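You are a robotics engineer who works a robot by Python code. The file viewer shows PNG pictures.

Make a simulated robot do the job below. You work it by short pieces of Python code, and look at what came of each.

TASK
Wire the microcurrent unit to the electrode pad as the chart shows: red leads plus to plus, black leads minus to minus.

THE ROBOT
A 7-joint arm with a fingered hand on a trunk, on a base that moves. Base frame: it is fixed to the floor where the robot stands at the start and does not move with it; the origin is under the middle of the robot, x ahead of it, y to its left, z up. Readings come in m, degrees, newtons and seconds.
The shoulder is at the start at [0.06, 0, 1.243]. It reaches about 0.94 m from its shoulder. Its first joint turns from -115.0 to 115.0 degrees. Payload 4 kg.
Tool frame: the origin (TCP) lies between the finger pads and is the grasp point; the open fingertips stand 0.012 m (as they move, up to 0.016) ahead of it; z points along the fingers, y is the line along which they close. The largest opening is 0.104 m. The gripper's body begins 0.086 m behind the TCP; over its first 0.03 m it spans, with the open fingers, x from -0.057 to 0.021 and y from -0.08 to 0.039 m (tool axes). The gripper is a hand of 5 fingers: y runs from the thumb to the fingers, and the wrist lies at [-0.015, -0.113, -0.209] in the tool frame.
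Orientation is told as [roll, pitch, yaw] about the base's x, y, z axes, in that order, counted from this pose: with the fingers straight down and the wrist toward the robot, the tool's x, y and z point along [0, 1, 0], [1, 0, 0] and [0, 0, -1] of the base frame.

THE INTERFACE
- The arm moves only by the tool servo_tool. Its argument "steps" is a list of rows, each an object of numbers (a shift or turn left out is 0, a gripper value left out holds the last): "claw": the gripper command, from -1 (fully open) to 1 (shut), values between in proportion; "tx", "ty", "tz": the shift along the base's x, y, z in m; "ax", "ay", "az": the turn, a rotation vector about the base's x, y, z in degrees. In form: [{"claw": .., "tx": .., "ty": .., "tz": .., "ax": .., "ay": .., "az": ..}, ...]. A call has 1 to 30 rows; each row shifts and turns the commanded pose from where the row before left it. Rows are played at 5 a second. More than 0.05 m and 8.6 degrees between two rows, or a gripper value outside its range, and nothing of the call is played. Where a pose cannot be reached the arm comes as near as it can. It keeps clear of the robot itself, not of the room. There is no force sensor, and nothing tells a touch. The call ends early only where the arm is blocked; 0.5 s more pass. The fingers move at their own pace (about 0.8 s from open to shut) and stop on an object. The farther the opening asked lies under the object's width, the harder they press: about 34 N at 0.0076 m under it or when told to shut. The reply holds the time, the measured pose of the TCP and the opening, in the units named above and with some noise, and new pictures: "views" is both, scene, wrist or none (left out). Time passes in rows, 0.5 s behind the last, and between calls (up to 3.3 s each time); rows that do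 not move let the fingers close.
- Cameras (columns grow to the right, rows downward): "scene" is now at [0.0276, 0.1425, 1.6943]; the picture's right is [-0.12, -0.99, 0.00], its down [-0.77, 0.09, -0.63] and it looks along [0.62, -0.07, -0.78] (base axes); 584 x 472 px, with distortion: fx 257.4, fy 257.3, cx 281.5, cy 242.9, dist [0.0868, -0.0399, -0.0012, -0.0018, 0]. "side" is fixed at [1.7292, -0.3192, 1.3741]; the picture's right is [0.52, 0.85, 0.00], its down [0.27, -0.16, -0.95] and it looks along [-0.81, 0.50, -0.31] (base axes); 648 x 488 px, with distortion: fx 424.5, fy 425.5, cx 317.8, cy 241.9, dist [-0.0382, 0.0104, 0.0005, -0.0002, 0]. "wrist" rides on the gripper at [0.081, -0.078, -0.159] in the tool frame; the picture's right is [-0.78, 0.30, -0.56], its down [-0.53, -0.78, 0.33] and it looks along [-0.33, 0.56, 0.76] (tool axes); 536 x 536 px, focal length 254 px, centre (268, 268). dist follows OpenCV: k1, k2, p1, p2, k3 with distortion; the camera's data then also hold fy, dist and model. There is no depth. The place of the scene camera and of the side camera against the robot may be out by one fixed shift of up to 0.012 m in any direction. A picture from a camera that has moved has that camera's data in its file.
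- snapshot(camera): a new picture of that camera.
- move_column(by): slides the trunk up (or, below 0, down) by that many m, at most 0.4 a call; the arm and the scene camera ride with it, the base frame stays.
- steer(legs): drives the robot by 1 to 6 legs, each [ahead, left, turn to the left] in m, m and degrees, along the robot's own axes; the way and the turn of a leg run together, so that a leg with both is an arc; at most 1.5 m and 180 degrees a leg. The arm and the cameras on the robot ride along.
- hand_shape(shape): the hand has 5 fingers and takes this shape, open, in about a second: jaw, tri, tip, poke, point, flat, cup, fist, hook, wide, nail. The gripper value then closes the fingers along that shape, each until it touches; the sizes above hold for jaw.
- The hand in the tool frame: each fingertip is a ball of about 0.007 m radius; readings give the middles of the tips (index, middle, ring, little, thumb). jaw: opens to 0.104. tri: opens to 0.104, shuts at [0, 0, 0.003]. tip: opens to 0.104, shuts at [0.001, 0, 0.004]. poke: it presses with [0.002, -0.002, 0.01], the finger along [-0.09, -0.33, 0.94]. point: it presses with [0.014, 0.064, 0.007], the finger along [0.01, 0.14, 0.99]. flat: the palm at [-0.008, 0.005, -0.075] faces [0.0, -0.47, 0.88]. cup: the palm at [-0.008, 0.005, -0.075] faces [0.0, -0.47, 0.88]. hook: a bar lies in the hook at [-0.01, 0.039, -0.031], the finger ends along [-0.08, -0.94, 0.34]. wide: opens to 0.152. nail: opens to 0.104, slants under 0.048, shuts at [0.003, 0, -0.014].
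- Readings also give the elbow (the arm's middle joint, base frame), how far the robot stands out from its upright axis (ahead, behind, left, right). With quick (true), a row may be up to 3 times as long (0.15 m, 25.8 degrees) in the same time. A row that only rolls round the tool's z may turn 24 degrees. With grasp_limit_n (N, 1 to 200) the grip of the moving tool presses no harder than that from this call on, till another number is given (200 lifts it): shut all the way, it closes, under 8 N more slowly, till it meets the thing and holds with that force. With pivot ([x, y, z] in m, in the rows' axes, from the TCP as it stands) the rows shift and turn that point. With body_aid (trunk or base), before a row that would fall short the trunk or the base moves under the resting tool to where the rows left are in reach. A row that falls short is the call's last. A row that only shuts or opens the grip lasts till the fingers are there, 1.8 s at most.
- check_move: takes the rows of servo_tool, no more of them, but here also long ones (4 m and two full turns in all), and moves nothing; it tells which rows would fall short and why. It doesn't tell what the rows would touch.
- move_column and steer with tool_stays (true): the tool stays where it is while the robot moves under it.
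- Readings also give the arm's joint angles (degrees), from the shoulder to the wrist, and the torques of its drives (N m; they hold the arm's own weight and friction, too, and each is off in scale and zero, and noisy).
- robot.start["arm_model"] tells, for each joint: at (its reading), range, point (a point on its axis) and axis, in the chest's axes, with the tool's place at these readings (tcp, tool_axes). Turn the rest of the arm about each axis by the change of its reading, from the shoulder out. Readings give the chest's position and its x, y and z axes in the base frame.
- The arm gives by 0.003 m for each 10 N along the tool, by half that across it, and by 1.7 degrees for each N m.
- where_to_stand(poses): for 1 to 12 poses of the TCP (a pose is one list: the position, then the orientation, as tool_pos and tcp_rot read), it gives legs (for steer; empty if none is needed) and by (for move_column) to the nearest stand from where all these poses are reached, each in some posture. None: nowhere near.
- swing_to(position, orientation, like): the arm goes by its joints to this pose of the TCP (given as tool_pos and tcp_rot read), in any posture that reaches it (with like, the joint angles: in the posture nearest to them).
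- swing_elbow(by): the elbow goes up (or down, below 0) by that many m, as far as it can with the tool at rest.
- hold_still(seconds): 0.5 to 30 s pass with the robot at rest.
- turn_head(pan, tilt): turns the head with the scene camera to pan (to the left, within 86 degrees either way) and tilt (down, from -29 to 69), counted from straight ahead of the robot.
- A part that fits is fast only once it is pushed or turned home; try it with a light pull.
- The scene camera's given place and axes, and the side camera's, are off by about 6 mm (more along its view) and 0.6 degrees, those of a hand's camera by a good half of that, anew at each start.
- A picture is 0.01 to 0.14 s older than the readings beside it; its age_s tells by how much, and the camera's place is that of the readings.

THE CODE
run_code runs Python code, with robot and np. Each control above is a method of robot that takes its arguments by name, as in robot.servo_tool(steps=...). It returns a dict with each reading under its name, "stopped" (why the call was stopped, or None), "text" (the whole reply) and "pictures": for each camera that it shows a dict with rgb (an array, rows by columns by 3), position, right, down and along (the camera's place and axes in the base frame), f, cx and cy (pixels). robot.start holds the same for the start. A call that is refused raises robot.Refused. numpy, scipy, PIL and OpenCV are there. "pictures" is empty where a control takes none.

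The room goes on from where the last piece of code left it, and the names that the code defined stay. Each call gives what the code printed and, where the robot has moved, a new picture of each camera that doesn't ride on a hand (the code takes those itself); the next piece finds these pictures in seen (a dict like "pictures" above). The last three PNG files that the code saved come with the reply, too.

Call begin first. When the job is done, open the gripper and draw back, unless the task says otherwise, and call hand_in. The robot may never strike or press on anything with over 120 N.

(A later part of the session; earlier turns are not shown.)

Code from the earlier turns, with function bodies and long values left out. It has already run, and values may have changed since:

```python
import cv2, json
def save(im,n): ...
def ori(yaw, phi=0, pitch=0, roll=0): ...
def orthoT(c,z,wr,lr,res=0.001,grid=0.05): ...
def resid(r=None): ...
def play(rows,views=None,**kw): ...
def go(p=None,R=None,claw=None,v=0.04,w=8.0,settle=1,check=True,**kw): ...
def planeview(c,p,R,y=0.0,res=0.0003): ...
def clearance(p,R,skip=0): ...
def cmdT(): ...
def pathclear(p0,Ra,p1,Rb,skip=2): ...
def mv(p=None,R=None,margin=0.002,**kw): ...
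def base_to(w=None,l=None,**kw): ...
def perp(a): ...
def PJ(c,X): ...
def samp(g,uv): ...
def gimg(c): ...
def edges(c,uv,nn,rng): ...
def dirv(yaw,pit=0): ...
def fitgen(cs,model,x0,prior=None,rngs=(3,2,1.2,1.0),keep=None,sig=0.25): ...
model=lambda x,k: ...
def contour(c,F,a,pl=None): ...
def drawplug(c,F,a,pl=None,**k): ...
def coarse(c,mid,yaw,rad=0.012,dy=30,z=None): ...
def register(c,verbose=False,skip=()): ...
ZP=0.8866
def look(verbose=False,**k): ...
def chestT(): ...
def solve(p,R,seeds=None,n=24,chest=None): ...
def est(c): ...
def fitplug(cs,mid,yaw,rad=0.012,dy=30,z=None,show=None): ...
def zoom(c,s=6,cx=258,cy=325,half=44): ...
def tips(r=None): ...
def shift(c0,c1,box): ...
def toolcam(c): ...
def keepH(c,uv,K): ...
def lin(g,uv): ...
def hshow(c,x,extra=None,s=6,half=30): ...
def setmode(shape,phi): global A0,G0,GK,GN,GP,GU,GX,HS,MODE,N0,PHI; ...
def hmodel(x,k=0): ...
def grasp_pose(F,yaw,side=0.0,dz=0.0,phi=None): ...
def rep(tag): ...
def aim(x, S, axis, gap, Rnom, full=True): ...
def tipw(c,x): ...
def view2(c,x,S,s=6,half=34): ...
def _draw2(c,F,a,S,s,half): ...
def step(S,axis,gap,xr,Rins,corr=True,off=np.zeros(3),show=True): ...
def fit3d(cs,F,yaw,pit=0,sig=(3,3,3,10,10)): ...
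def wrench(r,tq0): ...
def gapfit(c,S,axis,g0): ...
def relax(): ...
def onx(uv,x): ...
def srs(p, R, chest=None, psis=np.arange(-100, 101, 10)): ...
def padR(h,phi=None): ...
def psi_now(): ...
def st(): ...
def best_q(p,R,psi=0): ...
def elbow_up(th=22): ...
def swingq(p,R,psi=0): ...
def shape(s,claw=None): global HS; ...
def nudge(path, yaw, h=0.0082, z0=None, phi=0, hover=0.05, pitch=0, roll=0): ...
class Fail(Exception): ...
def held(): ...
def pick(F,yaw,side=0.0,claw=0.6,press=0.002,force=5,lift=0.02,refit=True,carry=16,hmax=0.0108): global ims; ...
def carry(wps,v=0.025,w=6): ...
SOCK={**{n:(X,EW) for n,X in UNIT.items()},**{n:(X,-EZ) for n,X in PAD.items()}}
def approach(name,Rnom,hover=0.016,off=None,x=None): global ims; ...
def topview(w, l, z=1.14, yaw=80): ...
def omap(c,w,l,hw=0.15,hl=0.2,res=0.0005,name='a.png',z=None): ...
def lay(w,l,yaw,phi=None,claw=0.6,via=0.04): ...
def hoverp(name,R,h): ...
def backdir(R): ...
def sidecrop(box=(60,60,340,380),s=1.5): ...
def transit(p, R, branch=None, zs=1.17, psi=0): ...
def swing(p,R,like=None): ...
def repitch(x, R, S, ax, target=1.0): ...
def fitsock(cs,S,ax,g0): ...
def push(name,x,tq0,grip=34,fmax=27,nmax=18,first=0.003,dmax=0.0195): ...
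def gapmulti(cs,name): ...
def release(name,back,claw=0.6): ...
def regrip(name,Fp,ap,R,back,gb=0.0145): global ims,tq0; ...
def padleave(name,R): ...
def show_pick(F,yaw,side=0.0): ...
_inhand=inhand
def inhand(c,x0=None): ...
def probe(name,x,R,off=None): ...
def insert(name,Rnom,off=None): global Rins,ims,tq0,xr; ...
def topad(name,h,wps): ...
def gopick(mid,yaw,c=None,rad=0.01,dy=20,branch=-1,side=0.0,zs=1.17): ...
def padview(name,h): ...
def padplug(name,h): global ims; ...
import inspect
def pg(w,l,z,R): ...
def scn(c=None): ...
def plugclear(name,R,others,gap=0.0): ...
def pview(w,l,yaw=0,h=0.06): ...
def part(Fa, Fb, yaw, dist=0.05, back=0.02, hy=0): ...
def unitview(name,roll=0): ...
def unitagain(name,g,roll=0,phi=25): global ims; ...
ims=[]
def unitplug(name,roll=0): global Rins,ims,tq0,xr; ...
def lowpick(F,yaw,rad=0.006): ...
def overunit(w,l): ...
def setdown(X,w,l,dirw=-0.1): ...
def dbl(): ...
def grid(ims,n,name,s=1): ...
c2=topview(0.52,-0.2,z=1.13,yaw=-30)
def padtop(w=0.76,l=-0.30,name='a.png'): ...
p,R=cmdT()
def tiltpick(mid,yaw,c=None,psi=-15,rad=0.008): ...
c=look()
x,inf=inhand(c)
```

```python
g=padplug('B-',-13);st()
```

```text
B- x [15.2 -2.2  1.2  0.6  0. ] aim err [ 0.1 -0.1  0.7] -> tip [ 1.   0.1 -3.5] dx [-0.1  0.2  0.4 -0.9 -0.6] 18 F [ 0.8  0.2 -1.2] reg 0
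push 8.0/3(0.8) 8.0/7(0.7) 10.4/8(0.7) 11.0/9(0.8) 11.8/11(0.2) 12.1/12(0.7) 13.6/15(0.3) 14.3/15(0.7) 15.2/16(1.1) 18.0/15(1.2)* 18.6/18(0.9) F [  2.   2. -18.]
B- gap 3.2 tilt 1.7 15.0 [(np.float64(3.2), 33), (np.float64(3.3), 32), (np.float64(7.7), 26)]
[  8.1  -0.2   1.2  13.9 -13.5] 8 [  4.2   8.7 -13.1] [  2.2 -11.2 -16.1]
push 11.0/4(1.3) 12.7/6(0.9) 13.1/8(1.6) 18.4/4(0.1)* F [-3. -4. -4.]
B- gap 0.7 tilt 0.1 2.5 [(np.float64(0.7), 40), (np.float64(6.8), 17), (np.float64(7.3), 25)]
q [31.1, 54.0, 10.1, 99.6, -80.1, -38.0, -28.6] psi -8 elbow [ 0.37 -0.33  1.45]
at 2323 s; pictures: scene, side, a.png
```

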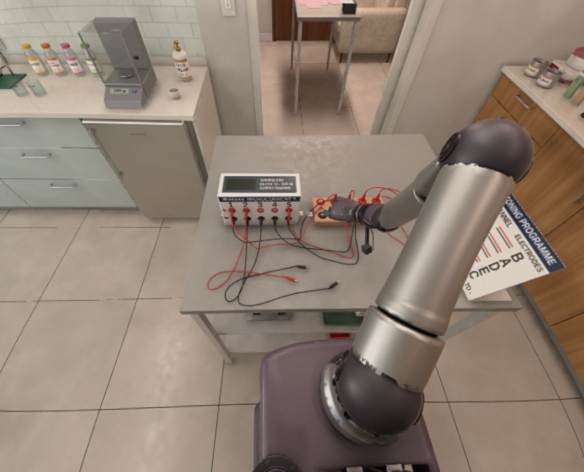

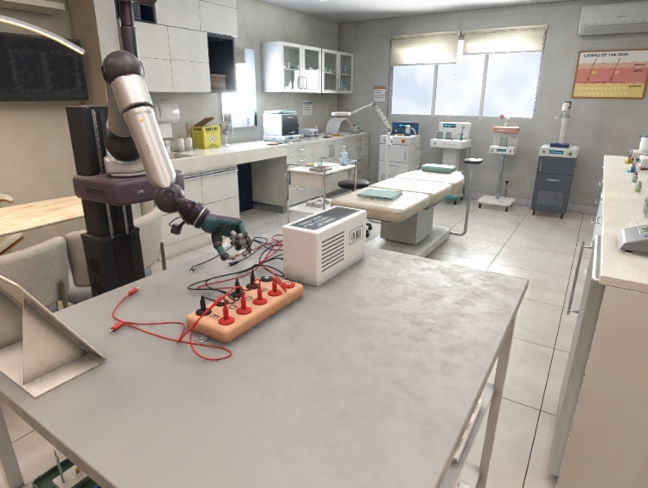

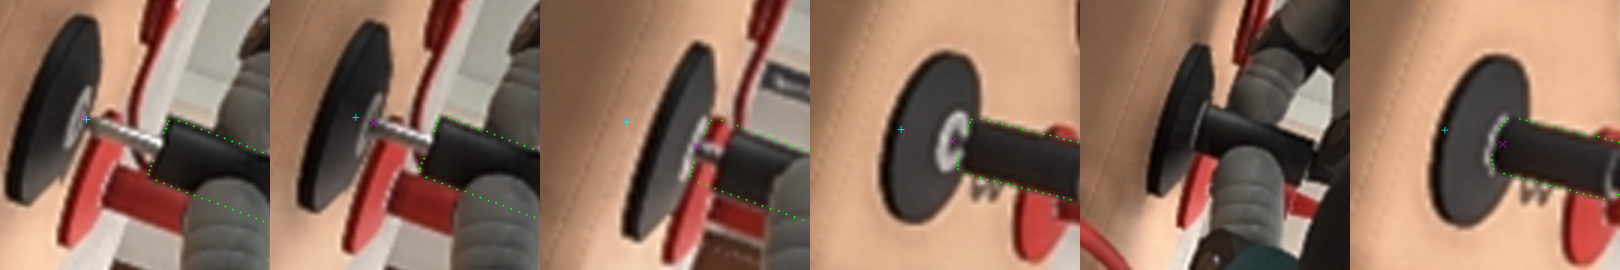

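```python
c=padtop(0.76,-0.27);st()
p,R=cmdT();mv([0.62,-0.3,1.2],R,settle=0)
base_to(w=0.058,l=0.10)
pp=np.array([0.48,-0.1,1.16]);R=ori(-30,0);swing(pp,R,best_q(pp,R,-10));st()
c2=topview(0.52,-0.07,z=1.13,yaw=-30);st()
save(orthoT(c2,ZP,(0.36,0.70),(-0.3,0.2),0.0005,0.05),'b.png')
```

```text
q [-1.7, 39.9, -23.1, 78.9, -149.4, -29.0, 158.1] psi 15 elbow [ 0.34 -0.18  1.51]
base [0.0564 0.1024 1.2422] 27.4
q [35.1, 23.2, 23.8, 102.5, 134.9, -77.0, -50.7] psi -10 elbow [0.23 0.03 1.56]
q [29.9, 26.6, 25.2, 103.9, 135.1, -77.3, -42.7] psi -11 elbow [0.26 0.03 1.55]
at 2341 s; pictures: scene, side, a.png, b.png
```

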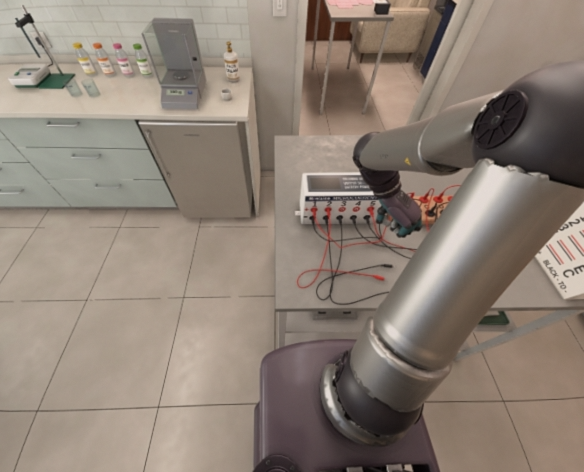

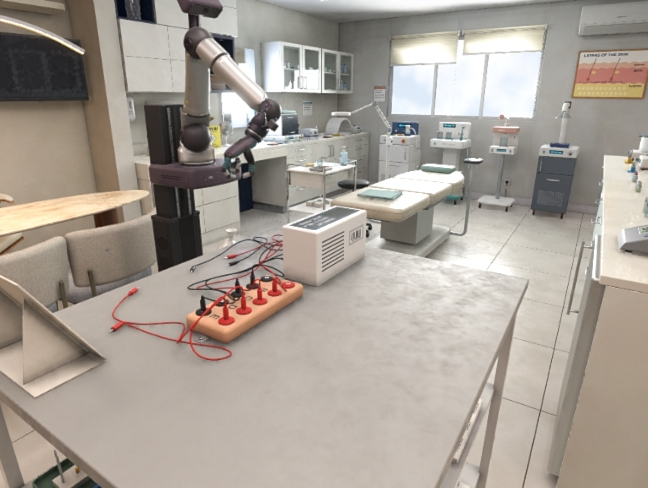

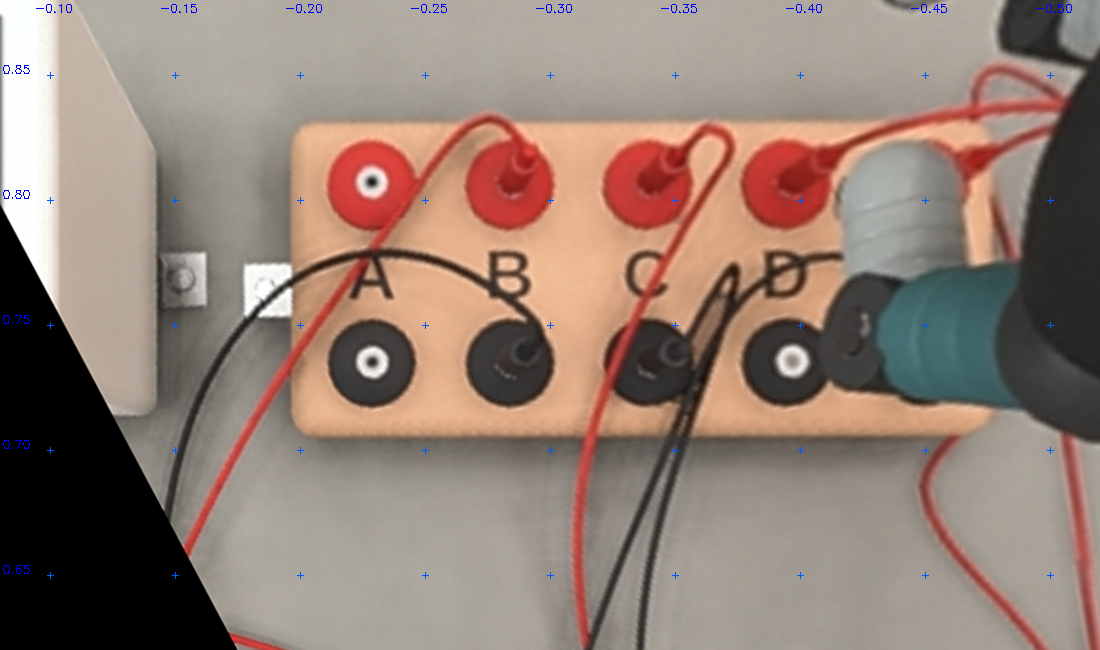

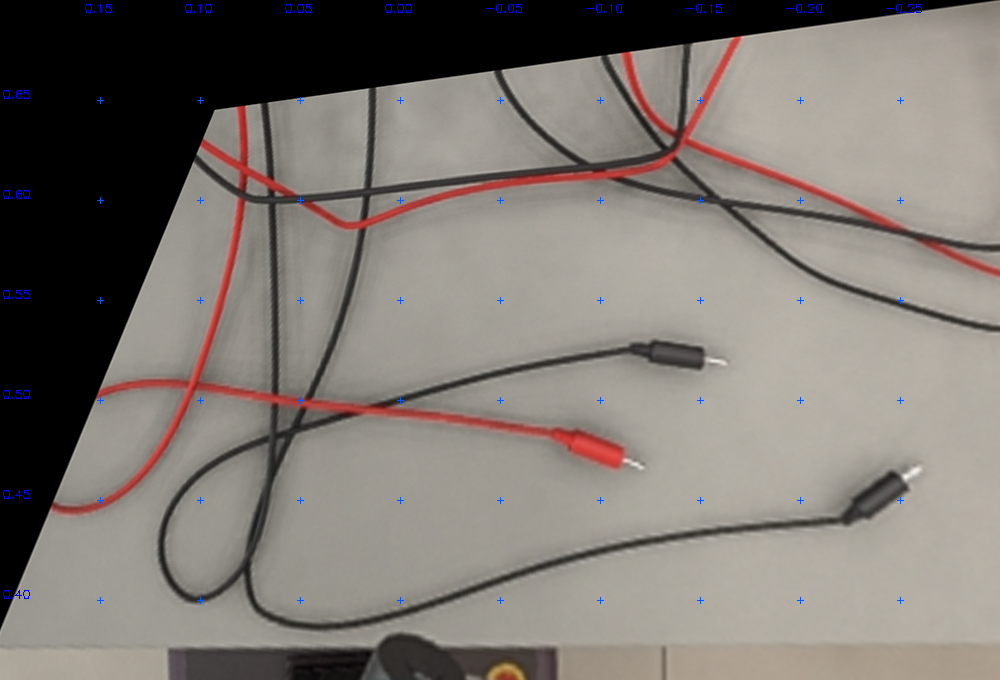

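```python
x=tiltpick((0.475,-0.098),-112,c2,psi=-25);st()
```

```text
plug [ 0.4713 -0.1095  0.8866] yaw -110.8 score 0.90 44 44 med 0.10
(0.0088, 'table', 2) (0.0788, 'unit', 21)
[([34.0, 75.0, 24.0, 75.0, 140.0, -82.0, 38.0], 24)]
q [36.7, 66.0, 33.1, 81.0, 139.8, -89.5, 41.7] psi -31 elbow [ 0.38 -0.08  1.38]
plug [ 0.4705 -0.1103  0.8866] yaw -111.1 score 0.84 43 43 med 0.10
refit [-0.1  0.2] 0.1 35; tips 7.3 mm up; inhand [14.1 -2.7  1.4 -4.2  1.6] 24 [  4.    8.  -13.5] [  3.4 -12.7 -15.4]
q [38.1, 73.7, 29.8, 77.2, 136.3, -85.0, 39.5] psi -30 elbow [ 0.39 -0.09  1.34]
at 2354 s; pictures: scene, side, a.png
```

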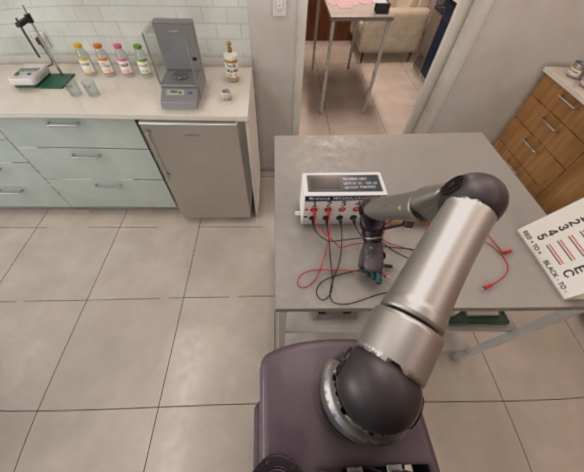

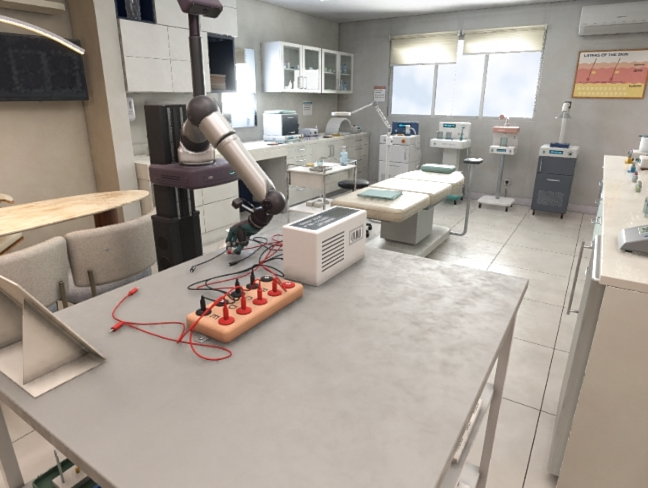

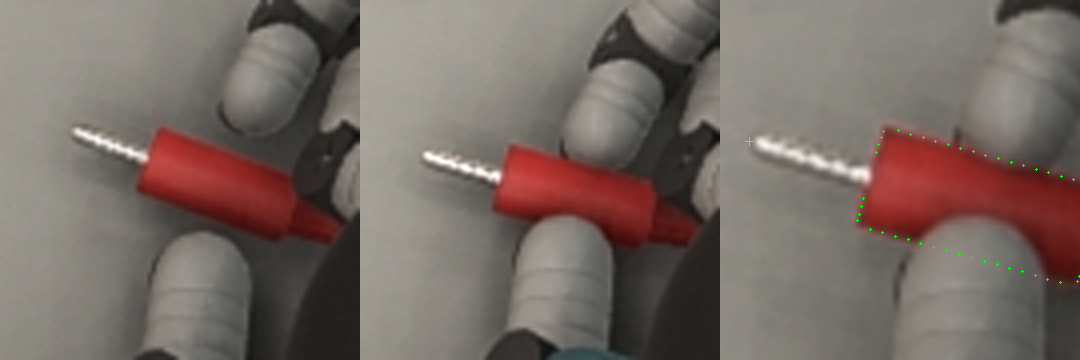

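```python
carry([([0.475,-0.10,1.02],ori(-95,25)),([0.49,-0.12,1.14],ori(-50,25))],v=0.02)
base_to(l=-0.16,w=0.058,tool_stays=True)
topad('A+',-13,[([0.54,-0.16,1.16],ori(0,25)),([0.59,-0.19,1.15],ori(60,25,10)),([0.66,-0.22,1.12],ori(115,25,45))])
elbow_up(15)
c=look();est(c);x,inf=inhand(c);print(x.round(1),inf['inl'],c['nreg']);save(c['rgb'],'a.png');save(sidecrop((140,200,340,360),3.5),'b.png')
```

```text
base [ 0.0578 -0.1582  1.2411] 27.3
q [29.7, 65.4, 17.4, 80.5, -67.5, -38.0, -49.0] psi -16 elbow [ 0.4  -0.3   1.38]
[ 15.8  -2.8   2.5   1.5 -12. ] 20 2
at 2383 s; pictures: scene, side, a.png, b.png
```

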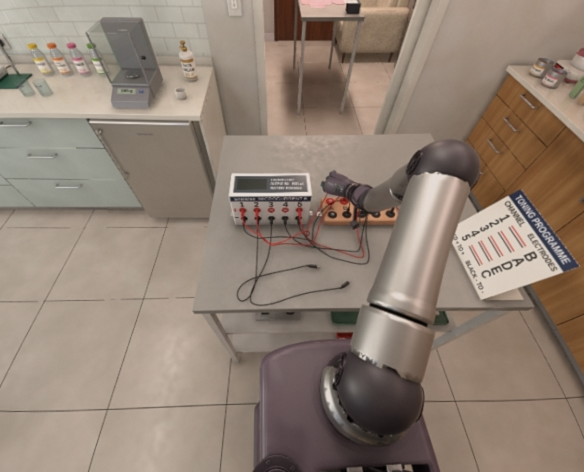

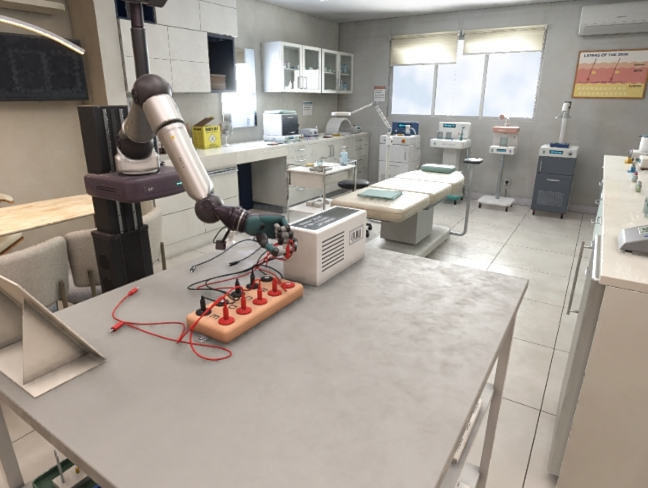

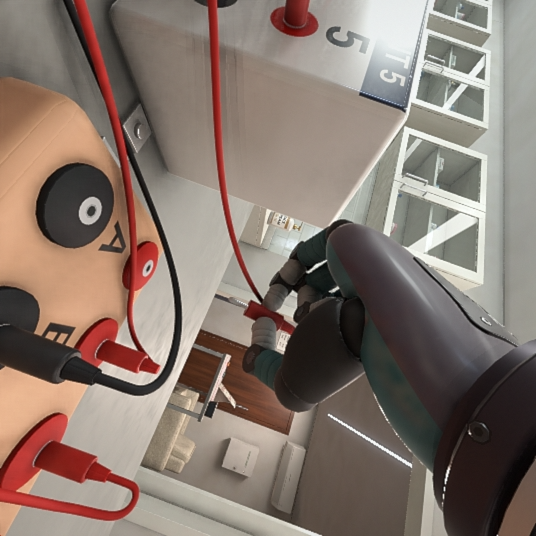

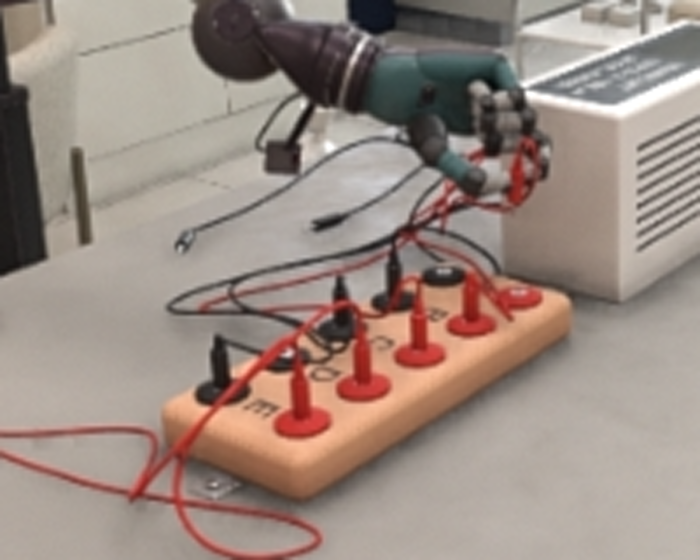

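```python
for sig,pr in[((20,1.5,1.0,4,4.5),(14,-1.8,1.3,-1.5,1)),((20,1.5,1.0,1.5,20),(14,-2.3,1.3,-1.5,0)),((20,3,3,20,20),(14,-2.3,1.3,-1.5,0))]:
    for k in range(2):
        c=look();x,inf=_inhand(c,sig=sig,prior0=pr);print(x.round(1),inf['inl'],np.sqrt(np.diag(inf['cov'])).round(1))
save(hshow(c,x),'a.png');print(*tips())
```

```text
[ 15.8  -2.5   3.    1.2 -12.1] 20 [0.2 1.1 2.4 1.7 3.5]
[ 15.8  -2.8   2.5   1.2 -12.5] 19 [0.2 1.2 2.4 1.7 3.5]
[ 15.7  -2.8   2.4   0.4 -14.1] 20 [0.1 1.1 2.2 1.8 3.6]
[ 15.7  -2.8   2.4   0.3 -14. ] 19 [0.2 1.2 2.5 1.8 3.6]
[ 15.8  -2.2   3.8   1.2 -12.4] 19 [0.1 1.  2.  1.8 3.6]
[ 15.9  -2.1   3.9   1.3 -12.1] 19 [0.1 1.  2.  1.8 3.6]
[  3.5   8.3 -14. ] [  4.  -13.2 -15. ]
at 2383 s; pictures: a.png
```

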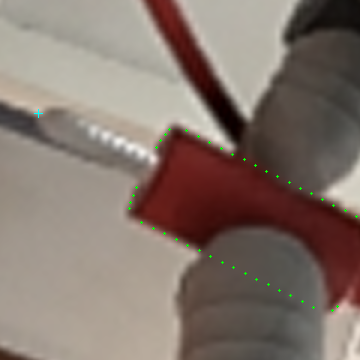

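```python
p,R=cmdT()
carry([(p+[-0.05,-0.01,0.05],R),([0.64,-0.25,1.06],ori(115,25,45)),([0.57,-0.27,1.03],ori(60,25,10)),([0.52,-0.29,0.97],ori(10,25))],v=0.02);st()
lay(0.49,-0.33,0,via=0.03)
p,R=cmdT();mv(p+[-0.03,0,0.02],R);c=look();est(c)
F,yaw,inf=fitplug([c],np.array([0.492,-0.33,ZP]),0,0.02,25)
omap(c,0.5,-0.3,0.12,0.15,0.0004,'b.png')
```

```text
q [12.8, 42.3, 2.8, 129.9, 49.5, -39.7, 27.8] psi -2 elbow [ 0.35 -0.2   1.5 ]
plug [ 0.5062 -0.313   0.8866] yaw 16.4 score 0.56 25 23 med 0.11
at 2400 s; pictures: scene, side, b.png
```

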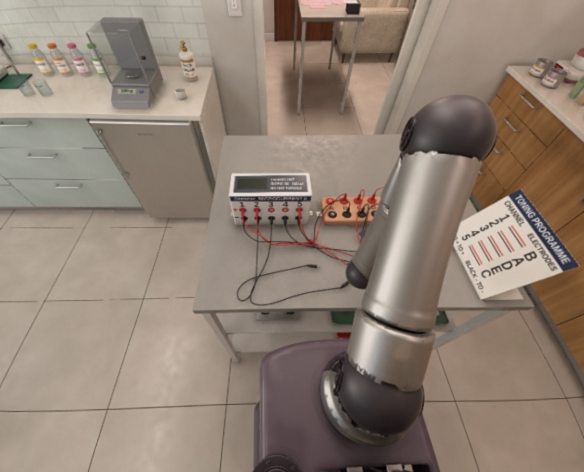

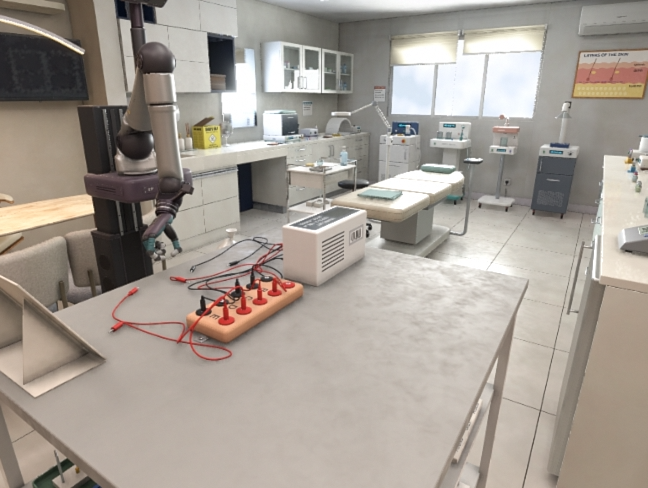

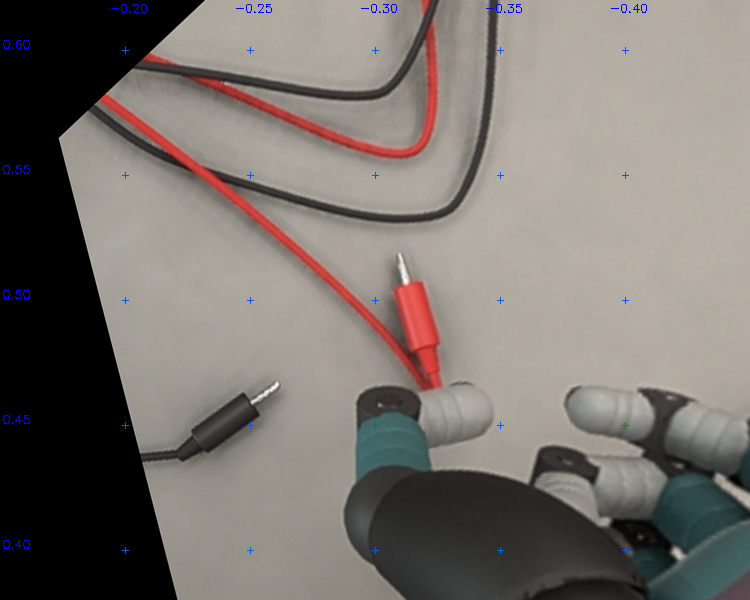

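```python
p,R=cmdT();mv(p+[0,0,0.05],R);shape('point')
c0,c1=nudge([(0.512,-0.296),(0.501,-0.32),(0.492,-0.342),(0.48,-0.356)],0,h=0.0082)
p,R=cmdT();mv(p+[-0.05,0.0,0.03],R);c=look();est(c);st()
omap(c,0.5,-0.33,0.12,0.15,0.0004,'a.png')
```

```text
q [8.7, 37.3, 1.8, 130.6, 100.4, -38.3, -19.8] psi -1 elbow [ 0.33 -0.18  1.52]
at 2412 s; pictures: scene, side, a.png
```

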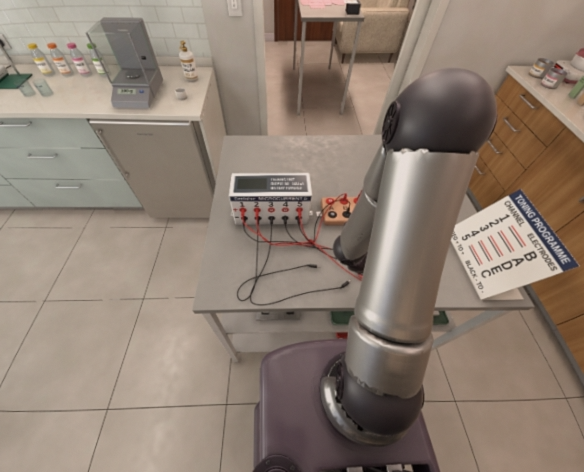

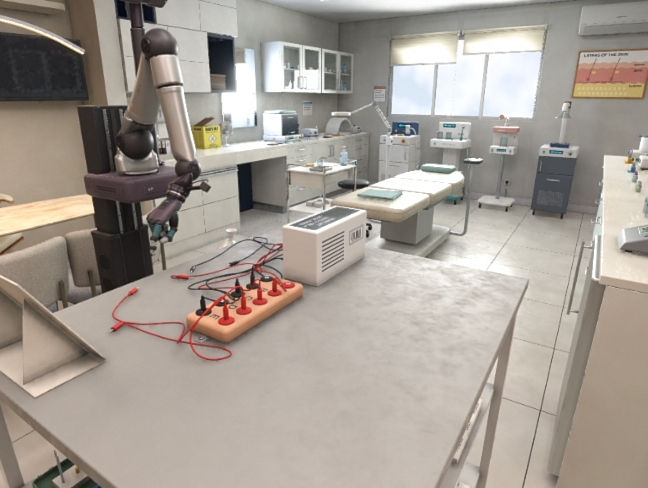

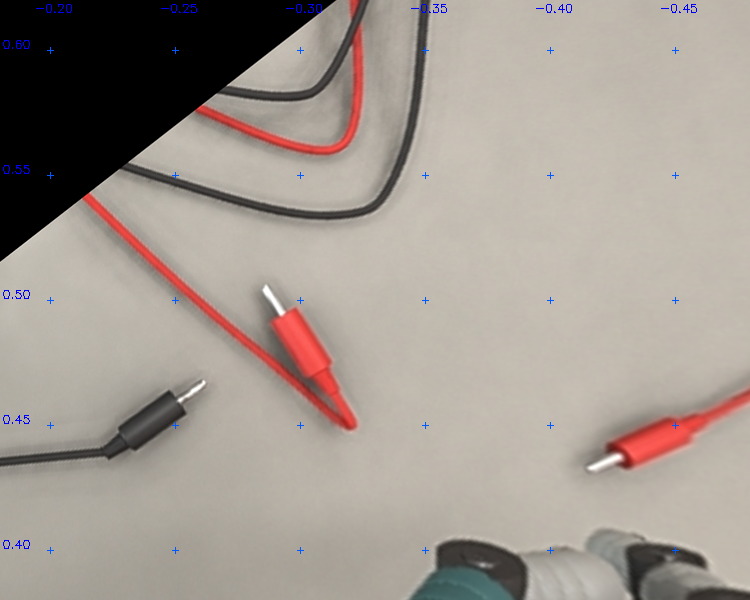

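```python
F,yaw,inf=fitplug([c],np.array([0.483,-0.30,ZP]),30,0.006,12)
shape('nail',0.6);setmode('nail',25)
p,R=grasp_pose(F,yaw);mv(p-0.03*dirv(yaw)+[0,0,0.08],R,settle=2);c=look();est(c);st()
F,yaw,inf=fitplug([c],F-0.0127*dirv(yaw),yaw,0.005,10)
GB=0.0135
try: x=show_pick(F,yaw,side=-0.0035)
finally: GB=0.0145
```

```text
plug [ 0.4939 -0.2934  0.8866] yaw 33.7 score 0.59 24 24 med 0.05
q [40.5, 46.0, 6.7, 138.1, -1.5, -47.4, 30.7] psi -5 elbow [ 0.32 -0.32  1.48]
plug [ 0.494  -0.2928  0.8866] yaw 33.4 score 0.57 26 24 med 0.10
refit [ 0.3 -0.4] 0.6 27; tips 8.0 mm up; inhand [12.4 -3.5  1.5 -1.1  5.7] 24 [  2.4   7.3 -12.5] [  3.3 -13.7 -15.2]
at 2427 s; pictures: scene, side, a.png
```

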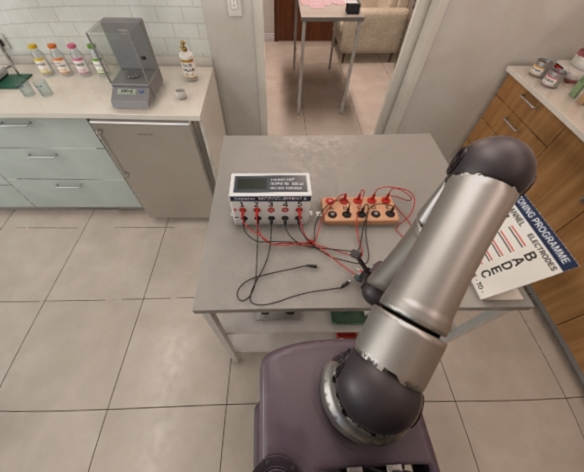

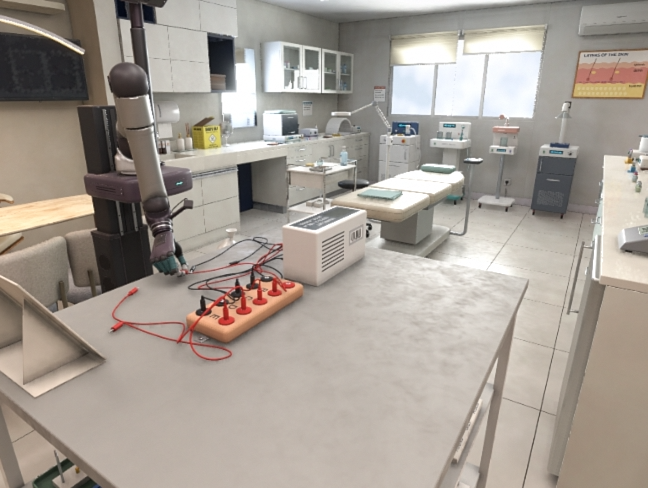

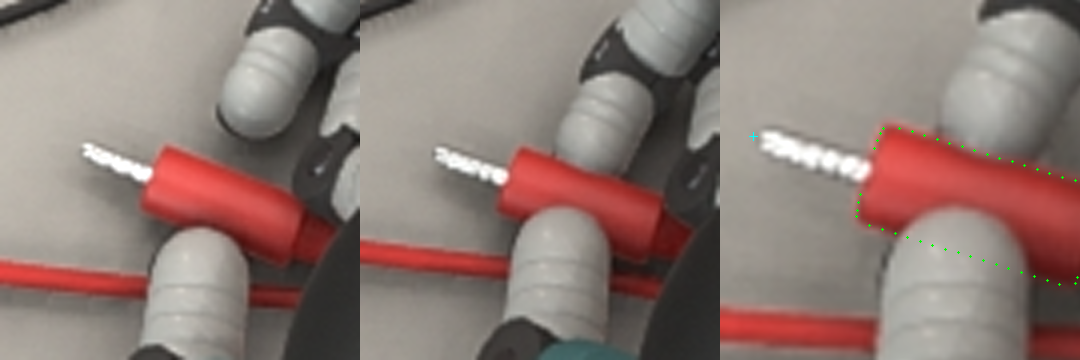

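```python
carry([([0.50,-0.29,0.97],ori(35,25)),([0.57,-0.26,1.03],ori(70,25,15)),([0.66,-0.24,1.05],ori(120,25,50))],v=0.02)
R=padR(-13);carry([(hoverp('A+',R,0.085)+0.03*backdir(R),R)],v=0.015);st();elbow_up(15)
mv(hoverp('A+',R,0.05),R,v=0.015)
c=look();est(c);x,inf=inhand(c);print(x.round(1),inf['inl'],c['nreg']);save(c['rgb'],'a.png');st()
```

```text
q [16.3, 58.0, -2.9, 88.5, -58.0, -50.0, -43.0] psi 2 elbow [ 0.4  -0.23  1.42]
[12.8 -3.6  2.2 -3.7  0.9] 22 2
q [16.2, 65.3, -2.9, 79.7, -58.5, -49.1, -41.4] psi 3 elbow [ 0.43 -0.23  1.39]
at 2437 s; pictures: scene, side, a.png
```

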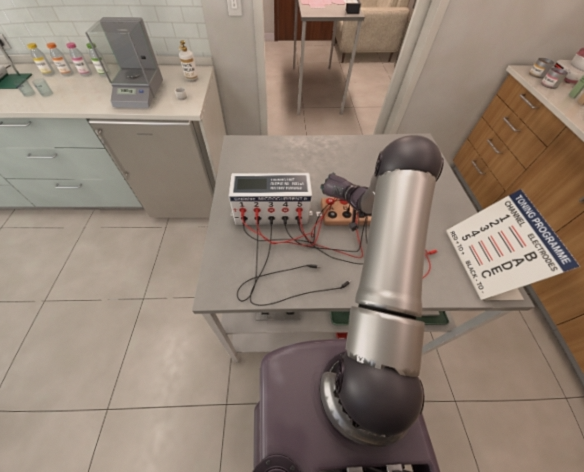

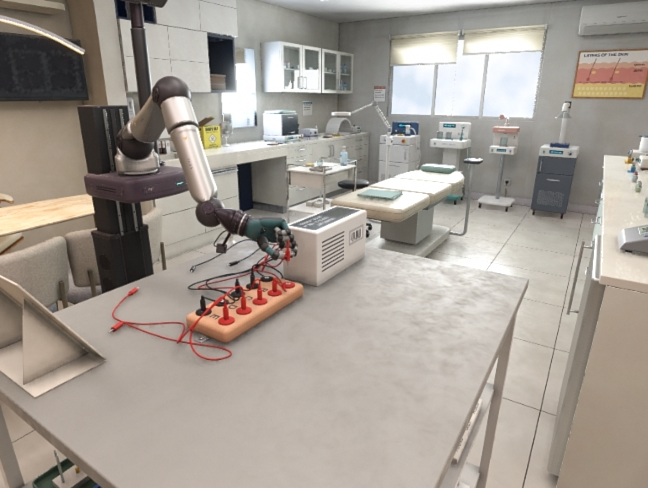

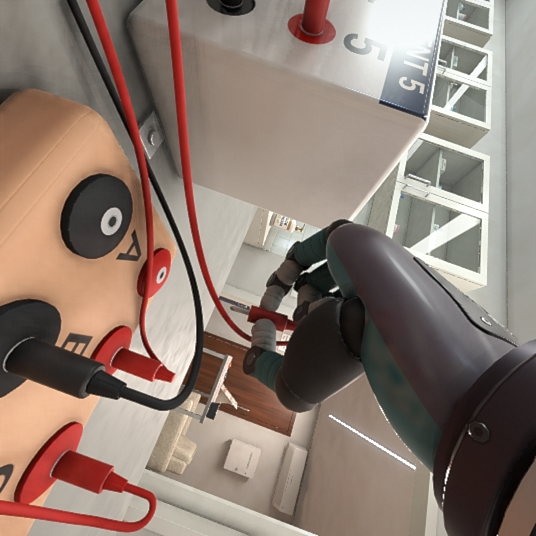

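```python
mv(hoverp('A+',R,0.022),R,v=0.01);c=look();est(c)
save(np.hstack([cv2.resize(c['rgb'][200:400,130:330],None,fx=3,fy=3,interpolation=cv2.INTER_CUBIC),sidecrop((240,225,320,305),7.5)]),'a.png')
```

```text
at 2438 s; pictures: scene, side, a.png
```

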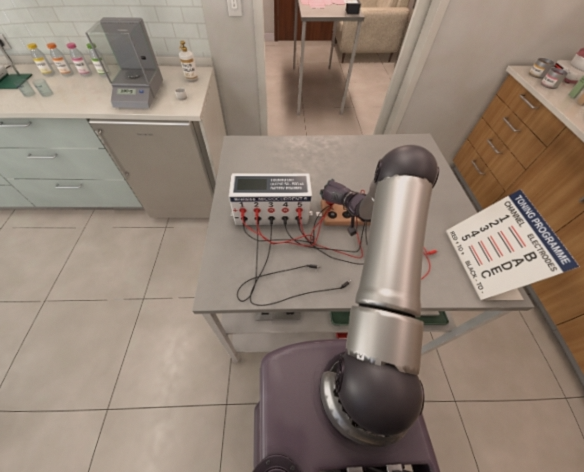

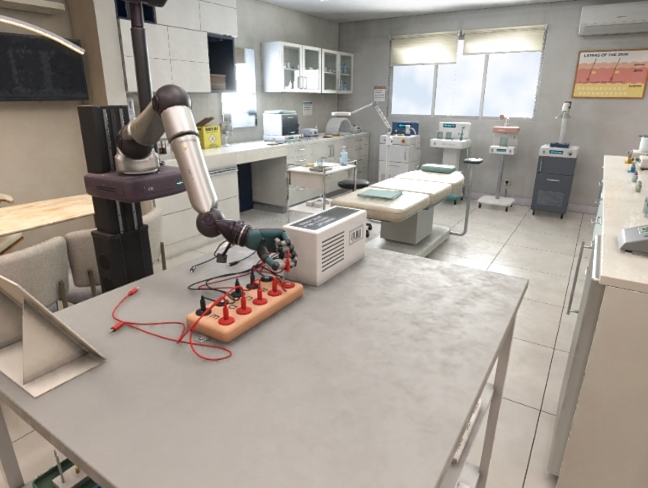

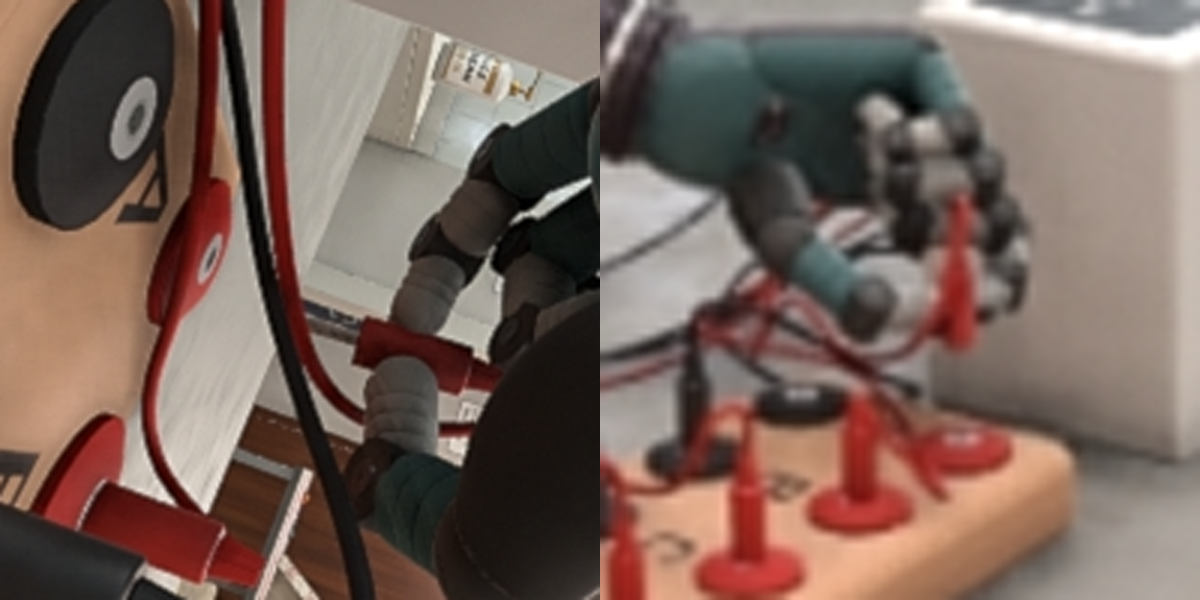

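```python
g=padplug('A+',-13);st()
```

```text
A+ x [12.8 -3.6  2.1 -3.3  1.9] aim err [ 0.2 -0.3  2.6] -> tip [ 0.5 -0.4 -2. ] dx [-1.8  0.2  0.7  0.  -1.5] 17 F [ 0.5 -0.1 -0.9] reg 0
Traceback (most recent call last):
  File "code189", line 1, in <module>
    g=padplug('A+',-13);st()
  File "code96", line 13, in padplug
    p,R_=cmdT();go(p-0.012*ax,R_,v=0.004,check=False);raise Fail('missed')
                                                      ^^^^^^^^^^^^^^^^^^^^
Fail: missed
at 2443 s; pictures: scene, side, a.png
```

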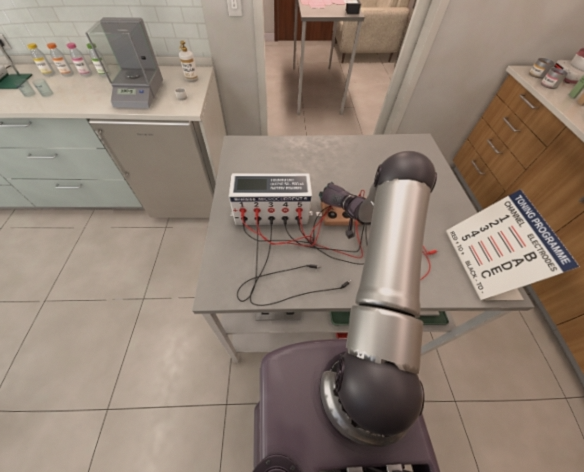

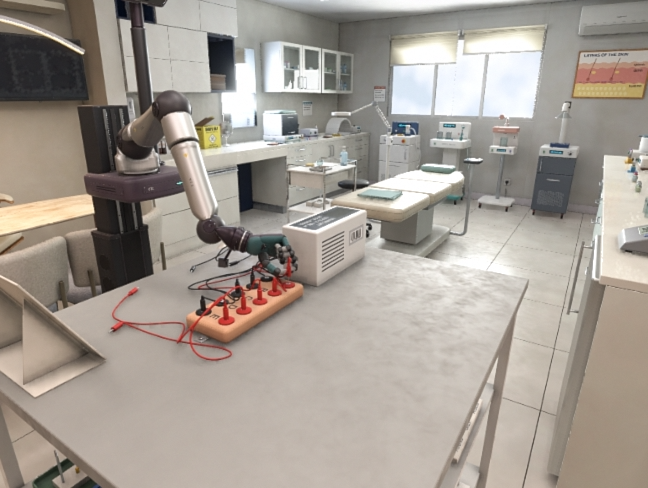

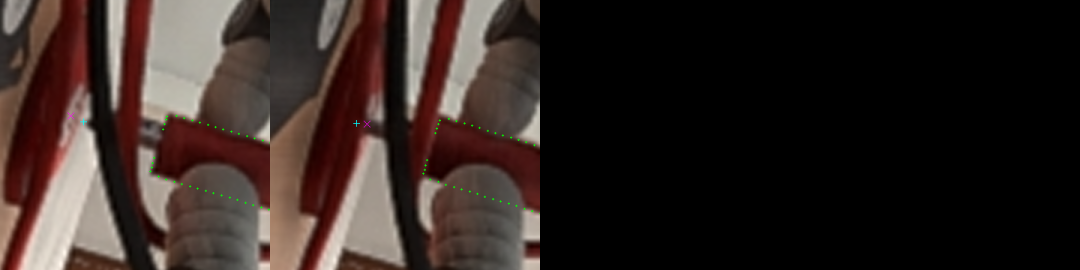

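```python
p,R_=cmdT();mv(p+[0,0,0.022],R_,v=0.01)
for k in range(2):
    c=look();x,inf=inhand(c);print(x.round(1),inf['inl'],c['nreg'],*tips())
est(c);save(hshow(c,x),'a.png')
```

```text
[12.5 -4.3  2.  -2.  -0.6] 18 2 [  4.1   6.6 -11.7] [  3.5 -13.9 -13.9]
[12.4 -4.3  2.  -1.9 -0.3] 17 2 [  4.1   6.6 -11.7] [  3.5 -13.9 -13.9]
at 2445 s; pictures: scene, side, a.png
```

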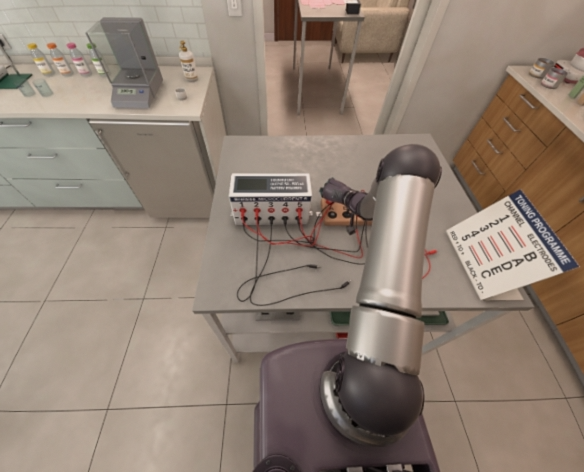

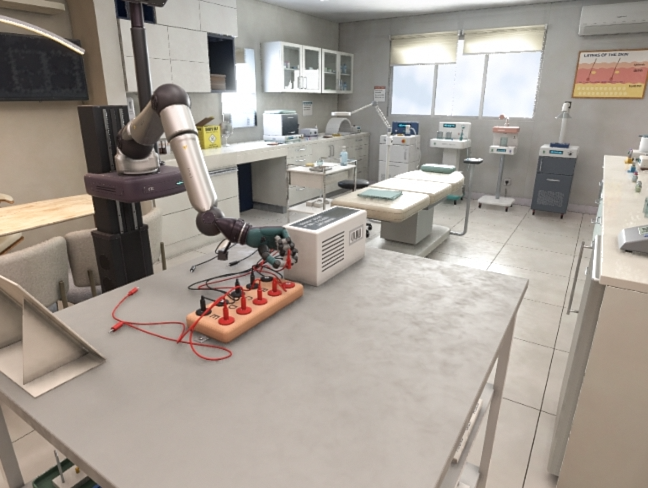

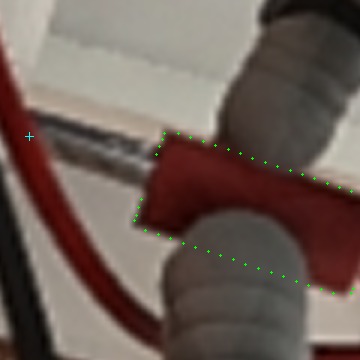

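```python
src=inspect.getsource(padplug).replace("if not(d>0.0024 and f<8):","if not((d>0.0024 and f<8) or (d>0.001 and f<2.5)):");exec(src)
g=padplug('A+',-13);st()
```

```text
A+ x [12.4 -4.2  2.1 -1.9 -0.4] aim err [ 0.3 -0.4  1.5] -> tip [-0.1 -1.7 -3.7] dx [-0.6 -0.5 -0.6 -3.4  1.9] 13 F [-3.4 -2.6 -0.4] reg 0
push 6.2/2(1.8) 9.2/2(0.7) 9.3/6(0.7) 10.5/8(1.2) 11.0/10(0.7) 11.7/10(0.7) 12.1/12(0.2) 12.2/13(0.9) 13.5/15(0.2) 13.8/15(0.5) 14.5/17(1.1) 15.6/18(1.2) F [ -1.  10. -18.]
A+ gap 5.9 tilt -0.9 0.3 [(np.float64(3.1), 37), (np.float64(5.9), 38), (np.float64(6.1), 38)]
[ 17.4   1.3   1.1 -28.   31.8] 6 [  9.3   8.6 -12.1] [  2.8 -11.6 -15.6]
push 10.1/2(0.6) 11.8/3(1.3) 12.7/4(0.9) 13.5/4(0.2) 17.9/3(0.8)* F [-4.  0. -3.]
A+ gap 1.5 tilt -0.5 -6.6 [(np.float64(1.5), 40), (np.float64(1.5), 40), (np.float64(9.0), 24)]
q [16.4, 58.6, -2.8, 85.6, -79.4, -41.3, -14.3] psi 2 elbow [ 0.4  -0.23  1.42]
at 2483 s; pictures: scene, side, a.png
```

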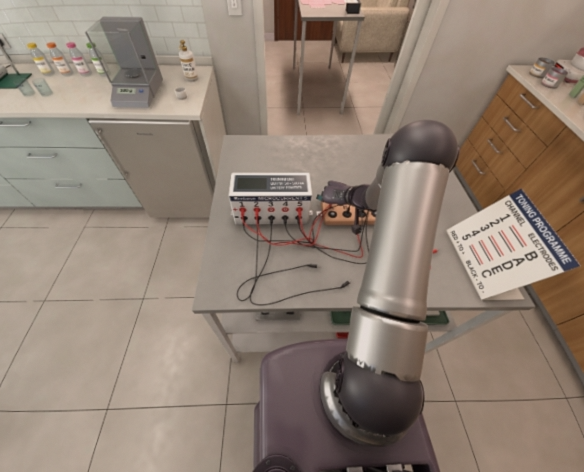

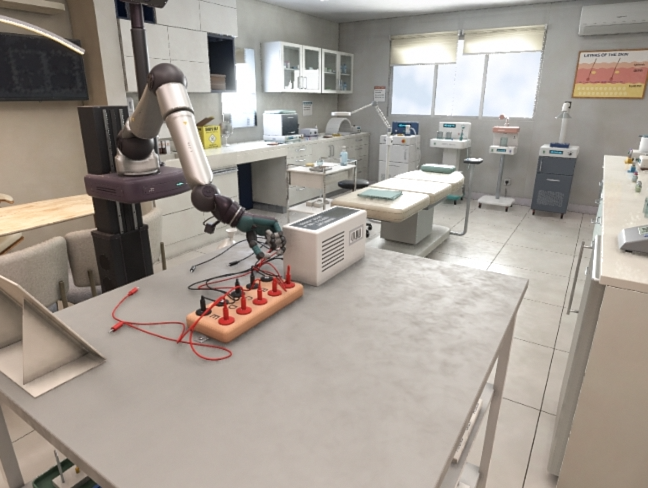

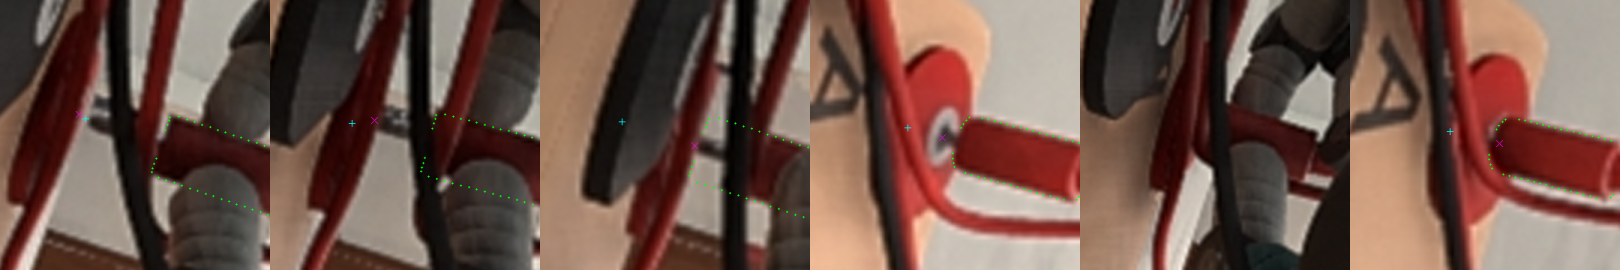

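```python
def padagain(name,h,g=1.0,fmax=12):
    global ims
    S,ax=SOCK[name];bd=backdir(padR(h));setmode('nail',32)
    try:
        xr=regrip(name,S-g*1e-3*ax,ax,padR(h),0.03*bd+[0,0,0.015]);push(name,xr,globals()['tq0'],first=0.001,dmax=0.0195,fmax=fmax)
        release(name,0.033*bd+[0,0,0.012]);ims=ims[2:3];g,Fp,ap=padview(name,h)
    finally: setmode('nail',25);grid(ims,3,'a.png')
    return g
padagain('A+',-13)
```

```text
[ 9.6 -1.1  1.2 -1.1  4.1] 13 [  7.9   9.3 -13.8] [  2.6 -13.4 -15.2]
push 13.9/3(0.3) 14.6/5(0.8) 14.9/7(0.6) 15.3/9(0.5) 16.2/10(0.8) 16.1/12(1.2) F [ -7.   1. -12.]
A+ gap 1.1 tilt -0.9 -4.3 [(np.float64(1.1), 43), (np.float64(5.1), 30), (np.float64(10.5), 23)]
at 2500 s; pictures: scene, side, a.png
```

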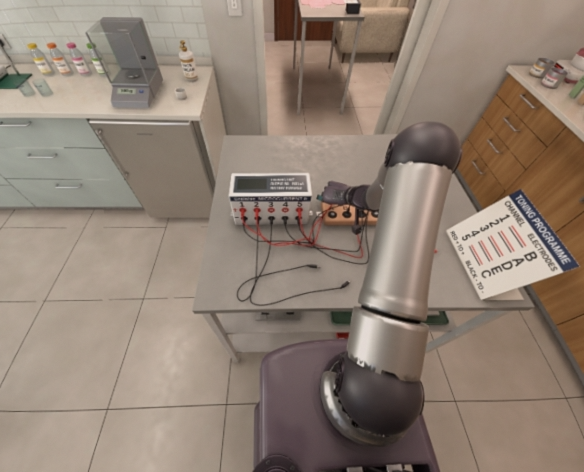

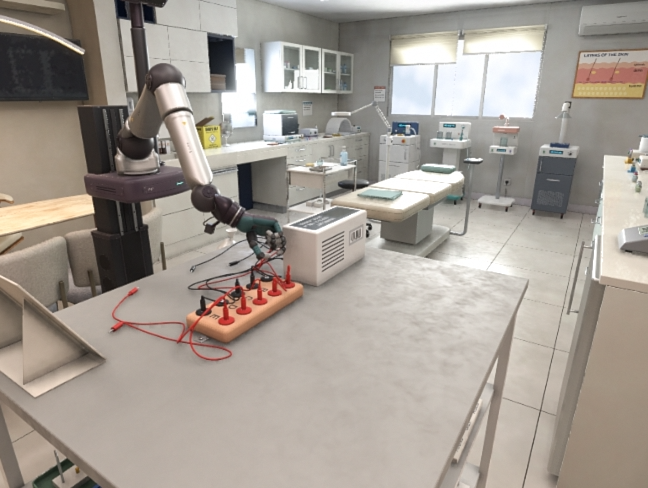

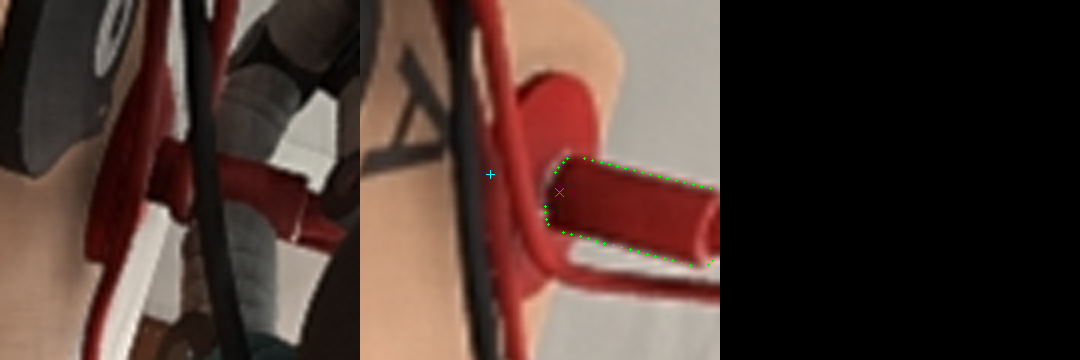

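```python
c=padtop(0.74,-0.25);st()
p,R=cmdT();mv([0.62,-0.27,1.2],R,settle=0)
base_to(w=0.058,l=0.08)
pp=np.array([0.48,-0.12,1.16]);R=ori(-30,0);swing(pp,R,best_q(pp,R,-10));st()
c2=topview(0.54,-0.10,z=1.13,yaw=-30);st()
save(orthoT(c2,ZP,(0.36,0.72),(-0.33,0.17),0.0005,0.05),'b.png')
```

```text
q [6.5, 36.4, -13.2, 81.9, -158.9, -26.7, 161.3] psi 8 elbow [ 0.32 -0.17  1.52]
base [0.0592 0.0804 1.2404] 27.6
q [35.5, 22.9, 24.8, 102.9, 135.0, -77.3, -50.4] psi -10 elbow [0.23 0.01 1.56]
q [29.9, 29.6, 25.4, 99.8, 134.1, -78.7, -43.2] psi -13 elbow [0.27 0.   1.54]
at 2518 s; pictures: scene, side, a.png, b.png
```

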